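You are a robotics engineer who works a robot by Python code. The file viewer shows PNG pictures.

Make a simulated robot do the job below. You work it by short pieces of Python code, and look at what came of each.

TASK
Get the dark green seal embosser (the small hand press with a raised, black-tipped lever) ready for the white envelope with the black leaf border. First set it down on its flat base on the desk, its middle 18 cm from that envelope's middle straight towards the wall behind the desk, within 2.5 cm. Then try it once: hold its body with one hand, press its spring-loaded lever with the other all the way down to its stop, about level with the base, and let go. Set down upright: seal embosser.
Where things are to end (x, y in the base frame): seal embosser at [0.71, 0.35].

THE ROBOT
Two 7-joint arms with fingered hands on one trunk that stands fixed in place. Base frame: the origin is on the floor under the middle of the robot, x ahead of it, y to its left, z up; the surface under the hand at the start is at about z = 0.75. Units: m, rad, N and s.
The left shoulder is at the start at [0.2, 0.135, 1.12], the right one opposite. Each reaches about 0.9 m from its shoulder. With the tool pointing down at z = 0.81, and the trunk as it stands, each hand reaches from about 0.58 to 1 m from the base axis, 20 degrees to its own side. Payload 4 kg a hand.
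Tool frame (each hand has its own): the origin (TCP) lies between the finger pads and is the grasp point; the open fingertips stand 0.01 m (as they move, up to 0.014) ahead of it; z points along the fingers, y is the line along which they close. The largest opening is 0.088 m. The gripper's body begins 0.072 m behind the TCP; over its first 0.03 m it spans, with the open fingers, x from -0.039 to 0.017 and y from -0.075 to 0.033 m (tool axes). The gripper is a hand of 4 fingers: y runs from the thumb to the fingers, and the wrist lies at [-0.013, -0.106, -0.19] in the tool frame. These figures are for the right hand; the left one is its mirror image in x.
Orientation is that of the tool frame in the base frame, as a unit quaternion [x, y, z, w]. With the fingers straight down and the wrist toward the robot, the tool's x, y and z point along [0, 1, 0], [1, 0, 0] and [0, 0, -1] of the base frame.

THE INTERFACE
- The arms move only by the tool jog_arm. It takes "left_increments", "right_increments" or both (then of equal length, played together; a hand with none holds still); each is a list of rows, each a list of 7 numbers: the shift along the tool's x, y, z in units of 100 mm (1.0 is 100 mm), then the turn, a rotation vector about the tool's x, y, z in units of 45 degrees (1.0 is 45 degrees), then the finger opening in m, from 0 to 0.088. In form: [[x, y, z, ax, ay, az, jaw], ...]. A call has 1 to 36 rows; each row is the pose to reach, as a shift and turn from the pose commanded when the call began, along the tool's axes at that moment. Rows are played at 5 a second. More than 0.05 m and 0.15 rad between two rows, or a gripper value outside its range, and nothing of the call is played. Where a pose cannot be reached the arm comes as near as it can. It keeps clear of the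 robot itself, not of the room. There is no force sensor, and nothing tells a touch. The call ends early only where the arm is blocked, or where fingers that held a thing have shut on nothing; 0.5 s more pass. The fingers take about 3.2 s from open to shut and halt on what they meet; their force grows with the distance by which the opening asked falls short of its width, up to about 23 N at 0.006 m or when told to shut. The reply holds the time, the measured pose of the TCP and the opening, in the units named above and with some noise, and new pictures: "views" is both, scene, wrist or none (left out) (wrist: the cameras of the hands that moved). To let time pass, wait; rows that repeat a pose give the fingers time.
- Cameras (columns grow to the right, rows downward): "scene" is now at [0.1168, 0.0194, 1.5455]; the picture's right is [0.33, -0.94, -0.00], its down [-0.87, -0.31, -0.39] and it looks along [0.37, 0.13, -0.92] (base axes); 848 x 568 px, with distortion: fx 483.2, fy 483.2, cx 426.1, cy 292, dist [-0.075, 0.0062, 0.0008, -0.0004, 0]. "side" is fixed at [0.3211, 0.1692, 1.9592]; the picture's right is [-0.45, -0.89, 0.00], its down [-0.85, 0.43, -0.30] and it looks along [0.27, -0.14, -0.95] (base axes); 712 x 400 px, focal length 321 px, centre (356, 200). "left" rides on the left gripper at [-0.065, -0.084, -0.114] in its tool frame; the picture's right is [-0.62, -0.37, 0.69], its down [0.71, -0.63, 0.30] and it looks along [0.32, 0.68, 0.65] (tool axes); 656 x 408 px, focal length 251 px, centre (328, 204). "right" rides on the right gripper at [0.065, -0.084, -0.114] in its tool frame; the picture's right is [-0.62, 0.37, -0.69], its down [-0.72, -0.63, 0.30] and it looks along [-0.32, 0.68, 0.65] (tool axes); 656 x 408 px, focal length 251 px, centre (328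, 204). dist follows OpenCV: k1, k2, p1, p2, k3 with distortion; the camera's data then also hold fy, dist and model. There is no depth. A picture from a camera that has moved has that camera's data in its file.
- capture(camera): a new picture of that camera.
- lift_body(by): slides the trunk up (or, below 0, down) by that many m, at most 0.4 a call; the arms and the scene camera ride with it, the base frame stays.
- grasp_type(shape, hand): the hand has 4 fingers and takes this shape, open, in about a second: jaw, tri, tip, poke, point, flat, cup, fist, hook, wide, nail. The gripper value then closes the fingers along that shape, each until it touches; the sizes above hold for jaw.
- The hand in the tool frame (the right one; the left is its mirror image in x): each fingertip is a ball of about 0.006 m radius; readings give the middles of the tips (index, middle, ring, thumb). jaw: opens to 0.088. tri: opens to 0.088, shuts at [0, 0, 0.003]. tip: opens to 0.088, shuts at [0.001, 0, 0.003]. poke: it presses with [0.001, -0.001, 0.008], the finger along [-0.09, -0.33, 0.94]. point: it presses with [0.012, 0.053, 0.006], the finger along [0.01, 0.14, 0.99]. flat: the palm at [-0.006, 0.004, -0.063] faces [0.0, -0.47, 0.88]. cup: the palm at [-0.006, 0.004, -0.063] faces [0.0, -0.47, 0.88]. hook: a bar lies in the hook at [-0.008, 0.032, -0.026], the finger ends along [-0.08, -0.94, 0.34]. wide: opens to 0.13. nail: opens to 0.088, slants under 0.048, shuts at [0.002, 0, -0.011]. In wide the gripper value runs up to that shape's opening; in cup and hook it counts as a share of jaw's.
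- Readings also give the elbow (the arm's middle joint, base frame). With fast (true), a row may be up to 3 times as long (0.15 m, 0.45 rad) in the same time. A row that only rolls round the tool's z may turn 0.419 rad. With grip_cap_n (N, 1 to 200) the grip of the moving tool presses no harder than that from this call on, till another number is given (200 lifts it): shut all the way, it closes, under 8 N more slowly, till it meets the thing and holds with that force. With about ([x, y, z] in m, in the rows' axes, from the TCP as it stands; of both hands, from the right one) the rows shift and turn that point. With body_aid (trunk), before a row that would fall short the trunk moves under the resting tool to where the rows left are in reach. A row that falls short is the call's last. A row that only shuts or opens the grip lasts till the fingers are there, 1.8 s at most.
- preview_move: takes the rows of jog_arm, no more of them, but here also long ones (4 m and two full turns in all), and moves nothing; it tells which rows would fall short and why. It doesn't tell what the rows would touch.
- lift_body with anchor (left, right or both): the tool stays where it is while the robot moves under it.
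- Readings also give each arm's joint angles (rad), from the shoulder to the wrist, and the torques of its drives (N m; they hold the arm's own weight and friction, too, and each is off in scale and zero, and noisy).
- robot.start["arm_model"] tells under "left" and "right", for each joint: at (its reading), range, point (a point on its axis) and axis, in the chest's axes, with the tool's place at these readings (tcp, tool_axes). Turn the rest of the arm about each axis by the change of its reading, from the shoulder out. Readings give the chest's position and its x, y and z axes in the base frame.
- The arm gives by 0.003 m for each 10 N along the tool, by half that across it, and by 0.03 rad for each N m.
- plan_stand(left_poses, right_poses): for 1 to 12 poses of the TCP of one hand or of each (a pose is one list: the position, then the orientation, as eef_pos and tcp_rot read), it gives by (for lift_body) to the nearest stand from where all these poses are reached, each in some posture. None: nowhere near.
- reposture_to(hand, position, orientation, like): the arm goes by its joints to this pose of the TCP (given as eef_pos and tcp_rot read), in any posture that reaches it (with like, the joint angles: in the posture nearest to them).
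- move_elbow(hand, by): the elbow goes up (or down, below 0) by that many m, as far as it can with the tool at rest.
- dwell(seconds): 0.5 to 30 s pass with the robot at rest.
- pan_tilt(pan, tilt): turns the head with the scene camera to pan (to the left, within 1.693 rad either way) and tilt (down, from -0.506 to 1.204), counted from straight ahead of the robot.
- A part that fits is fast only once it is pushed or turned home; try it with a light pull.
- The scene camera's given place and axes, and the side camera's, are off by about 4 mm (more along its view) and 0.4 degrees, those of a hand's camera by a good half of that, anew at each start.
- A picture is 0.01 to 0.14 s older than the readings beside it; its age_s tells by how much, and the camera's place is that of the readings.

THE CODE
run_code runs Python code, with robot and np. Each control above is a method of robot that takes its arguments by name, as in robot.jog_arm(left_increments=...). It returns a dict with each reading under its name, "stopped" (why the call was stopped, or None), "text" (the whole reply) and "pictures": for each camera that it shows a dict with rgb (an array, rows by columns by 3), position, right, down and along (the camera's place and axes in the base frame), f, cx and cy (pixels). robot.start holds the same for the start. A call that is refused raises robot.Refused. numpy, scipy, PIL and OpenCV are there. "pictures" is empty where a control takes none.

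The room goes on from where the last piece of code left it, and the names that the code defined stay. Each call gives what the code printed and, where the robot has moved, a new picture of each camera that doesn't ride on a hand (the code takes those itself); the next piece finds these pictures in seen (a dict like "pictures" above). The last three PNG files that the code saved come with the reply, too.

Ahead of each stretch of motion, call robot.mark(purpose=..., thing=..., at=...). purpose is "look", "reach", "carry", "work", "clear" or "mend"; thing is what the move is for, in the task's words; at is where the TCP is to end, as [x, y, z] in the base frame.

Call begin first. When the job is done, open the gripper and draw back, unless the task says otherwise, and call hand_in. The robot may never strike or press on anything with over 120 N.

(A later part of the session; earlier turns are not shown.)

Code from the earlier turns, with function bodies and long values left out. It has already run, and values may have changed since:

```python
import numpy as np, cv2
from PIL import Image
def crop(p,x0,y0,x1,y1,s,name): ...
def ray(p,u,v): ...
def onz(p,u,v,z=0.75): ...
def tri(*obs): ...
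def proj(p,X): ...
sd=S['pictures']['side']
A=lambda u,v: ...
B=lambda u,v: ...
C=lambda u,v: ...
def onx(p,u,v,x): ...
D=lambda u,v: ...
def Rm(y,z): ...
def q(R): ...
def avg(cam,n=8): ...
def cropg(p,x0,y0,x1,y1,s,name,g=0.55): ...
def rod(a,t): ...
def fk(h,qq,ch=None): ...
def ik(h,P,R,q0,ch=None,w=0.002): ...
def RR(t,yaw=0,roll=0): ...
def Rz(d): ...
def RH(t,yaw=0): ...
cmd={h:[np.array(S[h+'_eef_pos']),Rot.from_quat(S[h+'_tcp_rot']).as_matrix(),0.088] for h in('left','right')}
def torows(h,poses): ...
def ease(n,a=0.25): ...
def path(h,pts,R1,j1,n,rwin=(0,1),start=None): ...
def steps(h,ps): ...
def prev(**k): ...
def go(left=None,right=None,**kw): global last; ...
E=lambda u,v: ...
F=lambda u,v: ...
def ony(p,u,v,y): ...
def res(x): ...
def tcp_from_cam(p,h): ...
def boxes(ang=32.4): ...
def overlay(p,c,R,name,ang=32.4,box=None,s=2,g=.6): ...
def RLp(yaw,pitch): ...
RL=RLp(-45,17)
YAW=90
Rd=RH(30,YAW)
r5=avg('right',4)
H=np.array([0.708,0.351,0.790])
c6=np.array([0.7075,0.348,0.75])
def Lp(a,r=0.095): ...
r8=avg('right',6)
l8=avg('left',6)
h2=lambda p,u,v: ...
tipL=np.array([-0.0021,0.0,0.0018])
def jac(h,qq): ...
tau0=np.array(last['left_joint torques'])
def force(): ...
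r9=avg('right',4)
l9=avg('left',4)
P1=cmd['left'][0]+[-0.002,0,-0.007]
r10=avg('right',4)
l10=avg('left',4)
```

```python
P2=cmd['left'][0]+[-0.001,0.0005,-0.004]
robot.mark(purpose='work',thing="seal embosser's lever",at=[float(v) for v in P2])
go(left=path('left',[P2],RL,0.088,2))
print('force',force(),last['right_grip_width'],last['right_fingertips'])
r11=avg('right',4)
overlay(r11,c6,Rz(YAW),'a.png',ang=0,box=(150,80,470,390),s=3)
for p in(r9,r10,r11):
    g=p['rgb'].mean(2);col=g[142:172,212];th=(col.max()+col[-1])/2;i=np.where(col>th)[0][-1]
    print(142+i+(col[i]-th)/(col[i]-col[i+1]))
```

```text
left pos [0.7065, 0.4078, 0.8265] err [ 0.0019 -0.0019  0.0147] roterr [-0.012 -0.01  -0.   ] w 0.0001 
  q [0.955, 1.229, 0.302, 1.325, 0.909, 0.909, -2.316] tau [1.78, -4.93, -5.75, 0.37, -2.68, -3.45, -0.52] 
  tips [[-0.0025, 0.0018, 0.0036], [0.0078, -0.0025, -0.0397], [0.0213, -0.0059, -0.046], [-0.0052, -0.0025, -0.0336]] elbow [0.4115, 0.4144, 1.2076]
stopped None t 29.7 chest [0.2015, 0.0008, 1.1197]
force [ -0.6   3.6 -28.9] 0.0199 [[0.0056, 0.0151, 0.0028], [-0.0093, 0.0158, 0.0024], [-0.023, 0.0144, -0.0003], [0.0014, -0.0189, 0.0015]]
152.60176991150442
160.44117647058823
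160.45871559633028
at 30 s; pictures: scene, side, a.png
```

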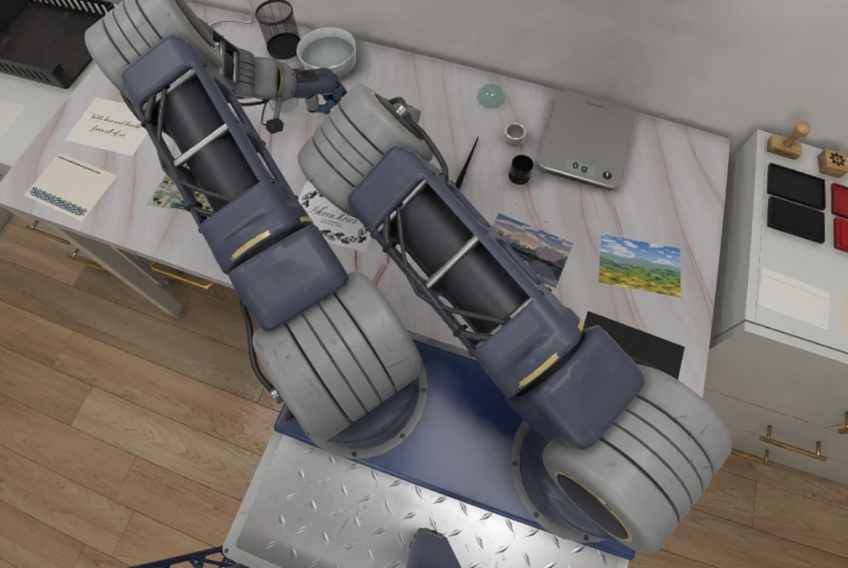

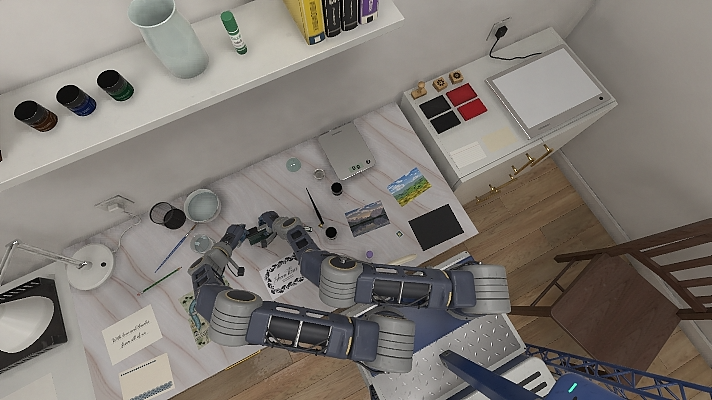

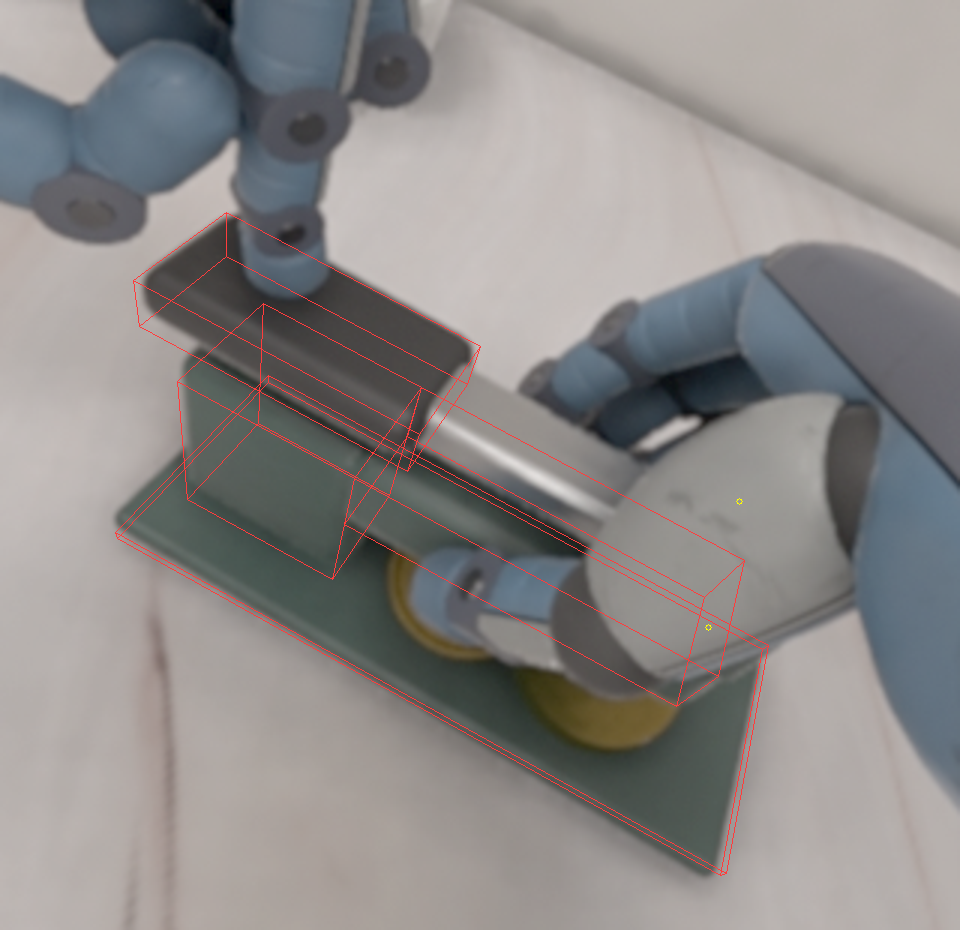

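```python
LE=np.array([0.68,0.46,0.99])
pL=path('left',[Lp(0,.097),Lp(12,.097),Lp(24,.097),Lp(36,.097),Lp(43,.097),Lp(43,.097)+[0,0,0.05],LE],RL,0.088,17)
robot.mark(purpose='clear',thing="seal embosser's lever",at=[float(v) for v in LE])
go(left=pL)
r12=avg('right',2);overlay(r12,c6,Rz(YAW),'a.png',ang=35)
if last['stopped'] is None:
    RE=np.array([0.67,0.17,0.97])
    o=(H,Rd,0.056)
    pR=[o]+path('right',[H-0.13*Rd[:,2],RE],RH(25,80),0.088,12,start=o)
    prev(right=pR)
    robot.mark(purpose='clear',thing='seal embosser',at=[float(v) for v in RE])
    go(right=pR)
sc2=avg('scene',3);sd2=avg('side',3);l13=avg('left',3)
overlay(sc2,c6,Rz(YAW),'b.png',ang=35,box=(260,60,440,270),s=5,g=.8);overlay(l13,c6,Rz(YAW),'c.png',ang=35)
```

```text
left pos [0.6785, 0.4592, 0.9912] err [-0.0015 -0.0008  0.0012] roterr [0.001 0.004 0.003] w 0.0001 
  q [1.016, 0.927, 0.257, 1.332, 0.827, 1.143, -2.091] tau [-0.15, -18.32, 1.65, -4.77, 0.53, 0.47, 0.01] 
  tips [[-0.0027, 0.0, 0.003], [0.0078, -0.0025, -0.0397], [0.0213, -0.0059, -0.046], [-0.0052, -0.0025, -0.0336]] elbow [0.3726, 0.3937, 1.3085]
stopped None t 33.4 chest [0.2016, -0.0003, 1.1204]
{'right': (np.float64(0.0291), 0.022)} every row is in reach
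right fingertips at the last pose, as now bent (base frame): [[0.685, 0.173, 0.97], [0.683, 0.16, 0.964], [0.681, 0.146, 0.961], [0.651, 0.174, 0.969]]
right pos [0.6688, 0.1702, 0.9699] err [-0.0012  0.0002 -0.0001] roterr [-0.003  0.001  0.006] w 0.0874 
  q [-1.187, 0.744, -0.773, 2.047, 2.428, 0.321, -1.297] tau [0.16, -14.09, -3.74, -3.83, 0.24, 0.43, -0.05] 
  tips [[0.0052, 0.048, 0.0026], [-0.0093, 0.0503, 0.0026], [-0.023, 0.0503, -0.0002], [0.0002, -0.0498, 0.0002]] elbow [0.3231, 0.0994, 1.3694]
stopped None t 37.8 chest [0.2015, -0.0005, 1.1199]
at 38 s; pictures: scene, side, a.png, b.png, c.png
```

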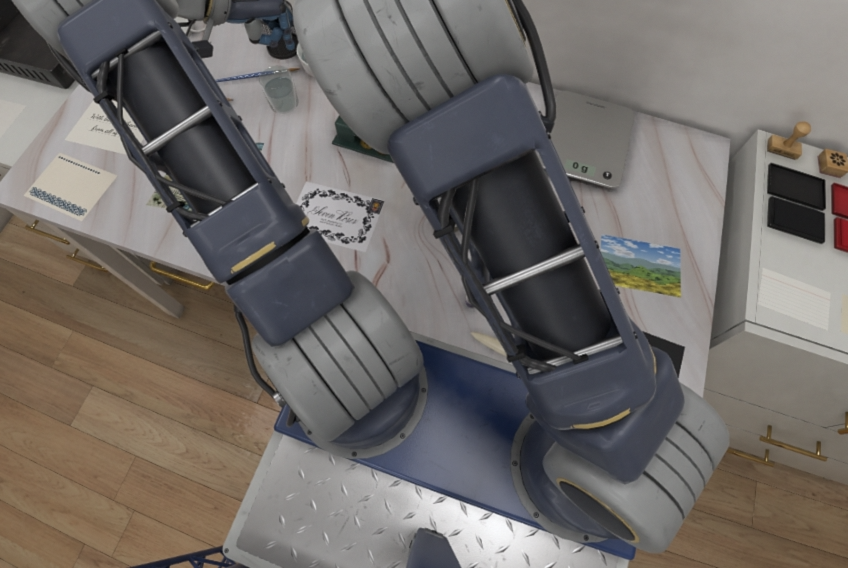

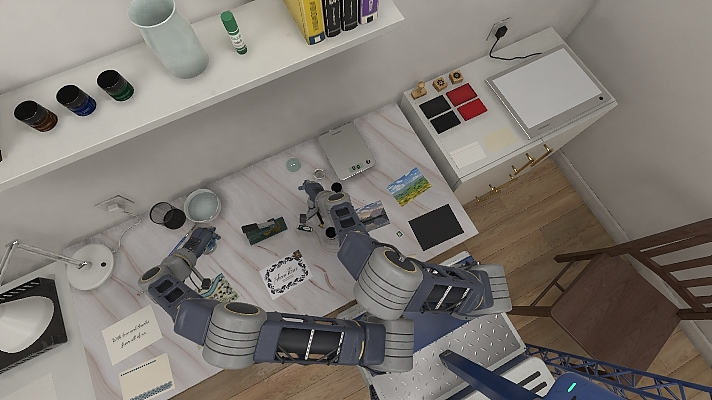

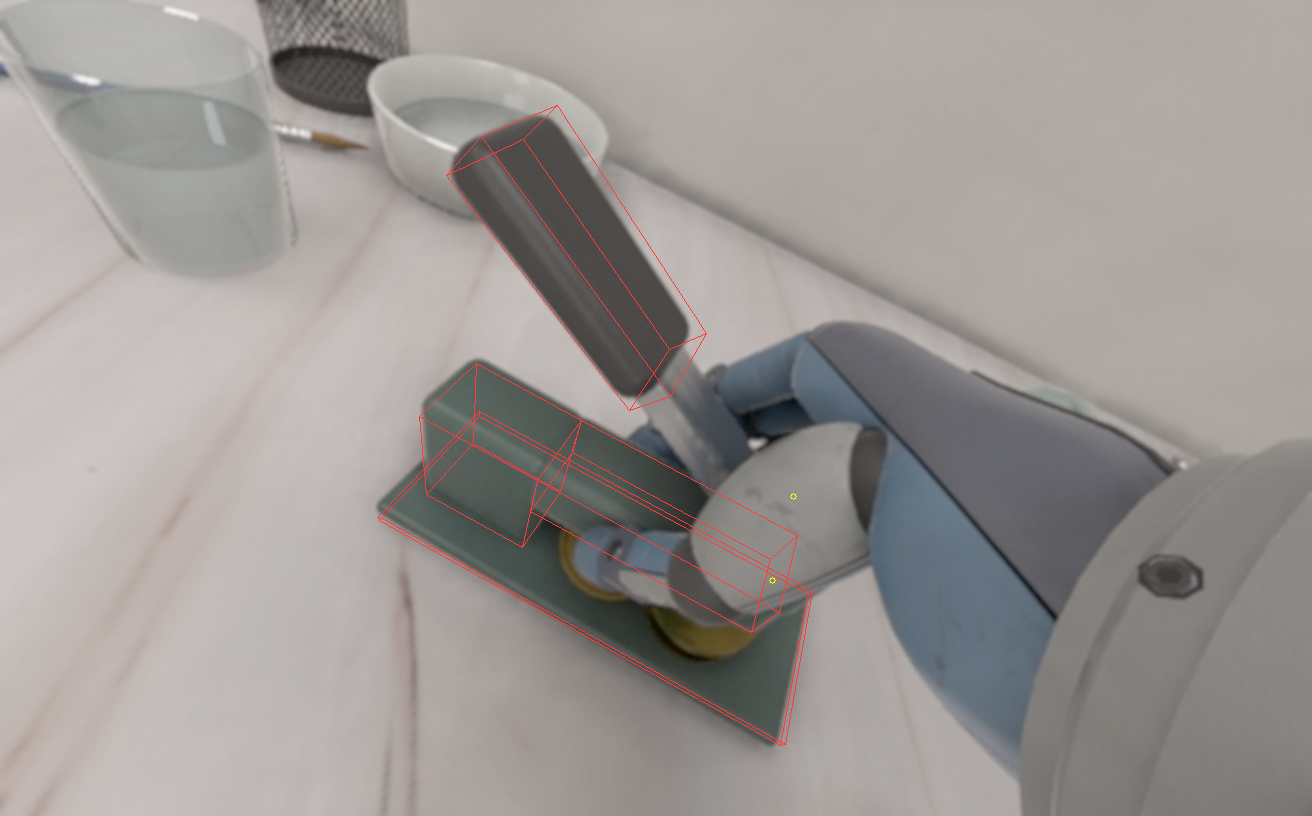

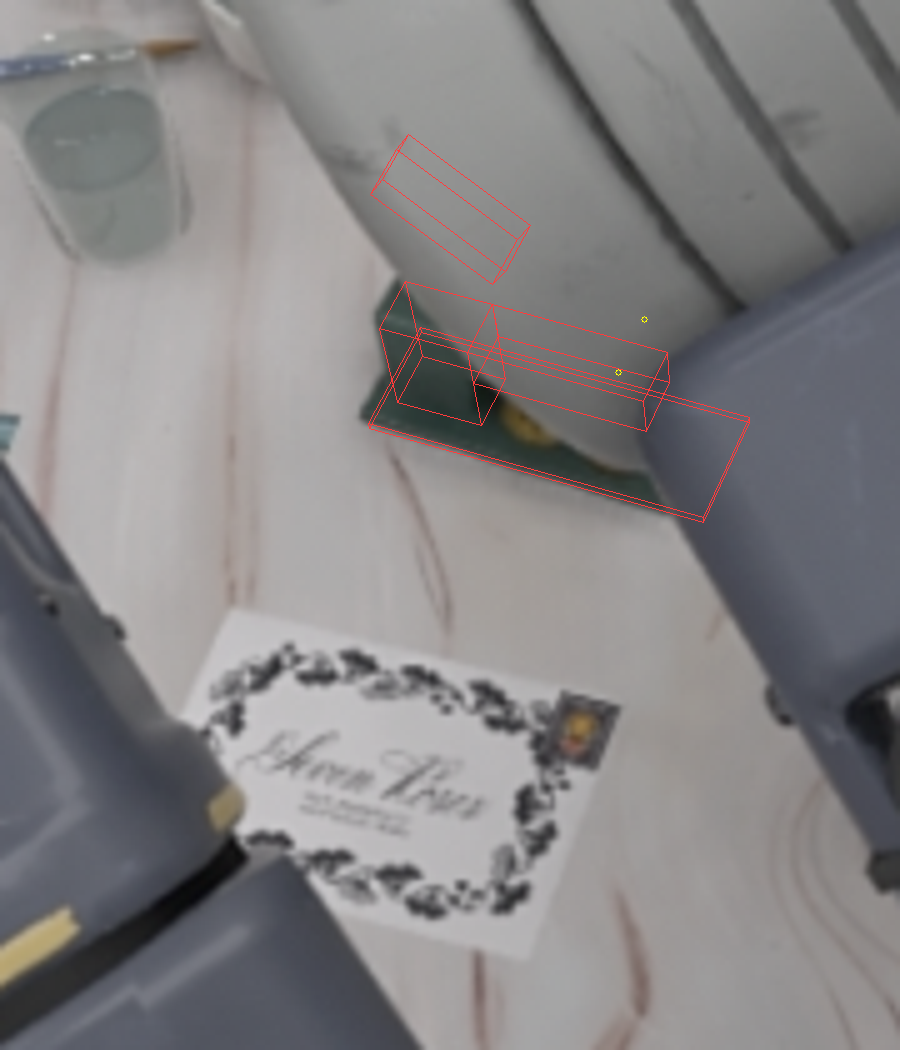

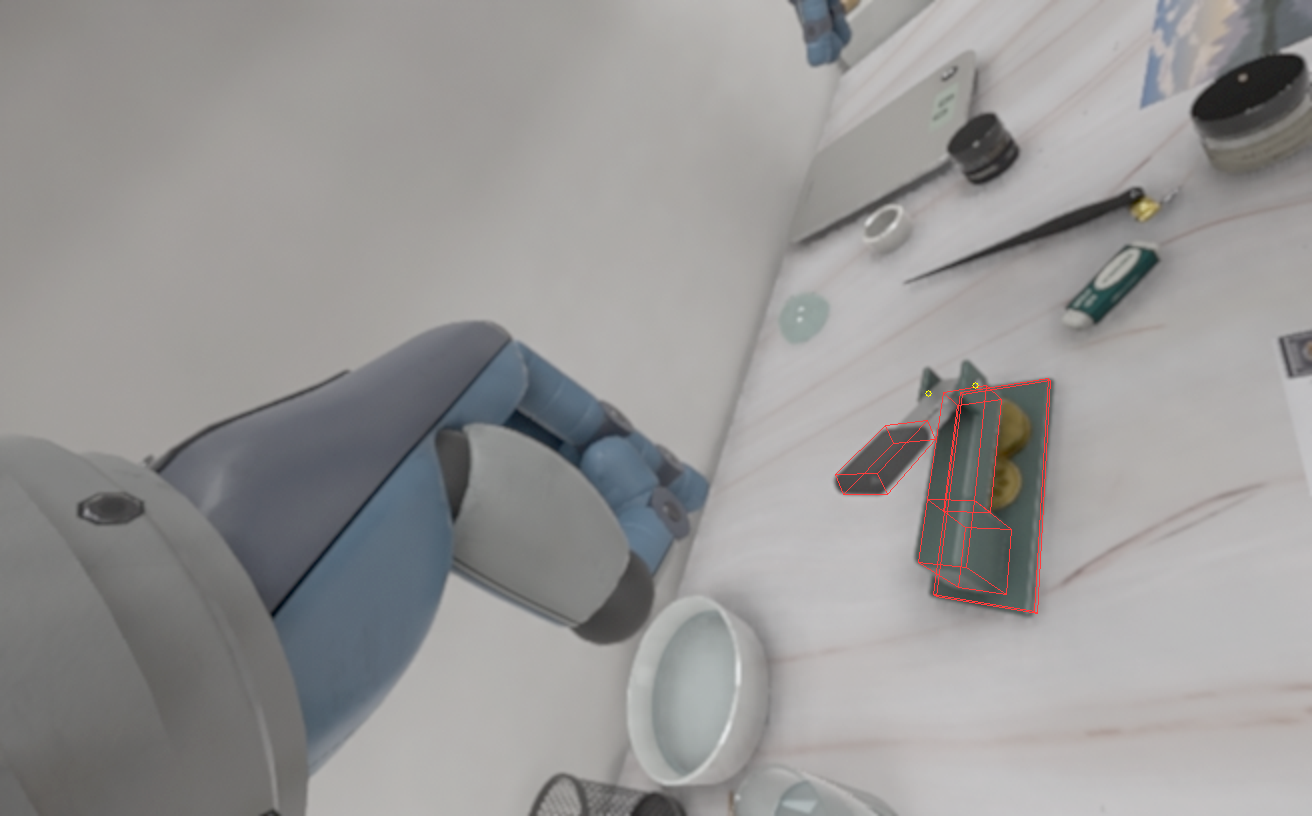

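```python
robot.mark(purpose='clear',thing='seal embosser',at=[float(v) for v in LE])
x=robot.grasp_type(shape='jaw',hand='left');print(x['left_grip_width'],x['right_grip_width'])
K=lambda u,v:(sc2,260+u/5-.5,60+v/5-.5)
env=(onz(*K(233,606))+onz(*K(526,961)))/2
emb=onz(*K(361,416),0.752)+[0.027,-0.074,0]
print('envelope',env,'embosser',emb,'offset',emb-env)
sd3=avg('side',2)
Image.fromarray(np.vstack([sd['rgb'][70:400,40:560],sd3['rgb'][70:400,40:560]])).resize((1040,1320),Image.LANCZOS).save('a.png')
```

```text
0.0798 0.0874
envelope [0.5261 0.3513 0.75  ] embosser [0.7108 0.3527 0.752 ] offset [0.1847 0.0014 0.002 ]
at 39 s; pictures: scene, side, a.png
```

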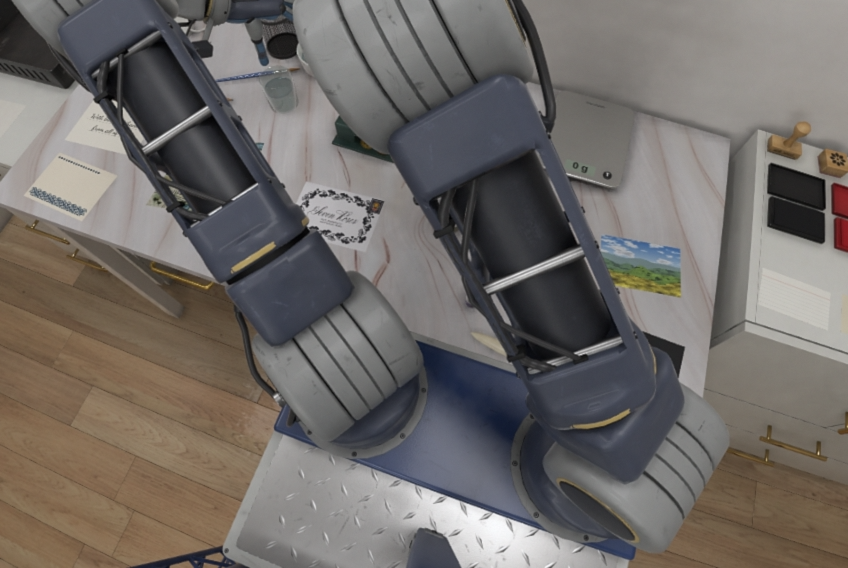

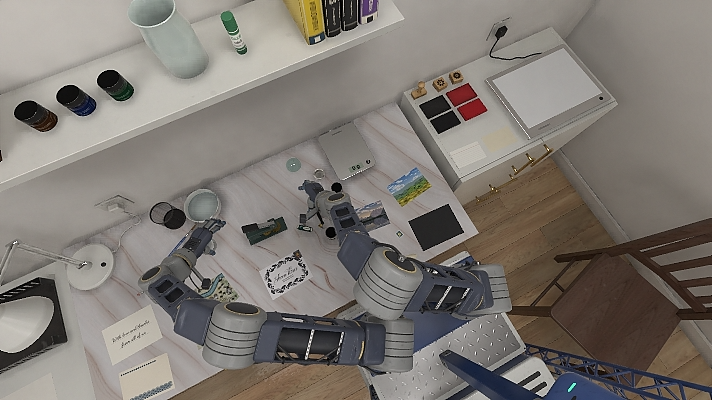

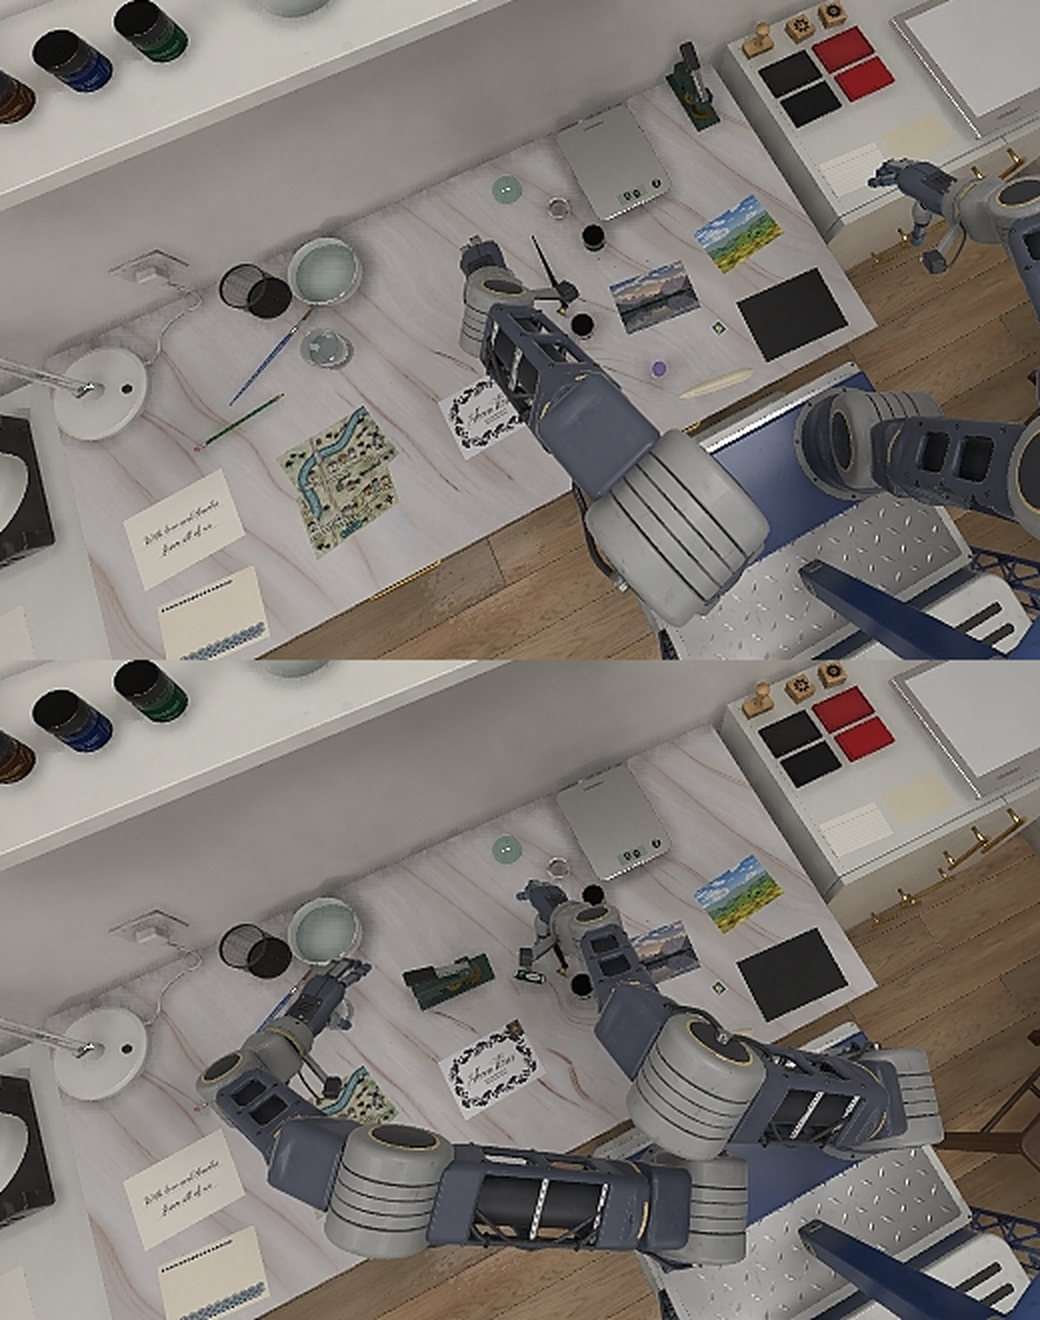

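Request:
hand_in()

```text
Handed in.
```

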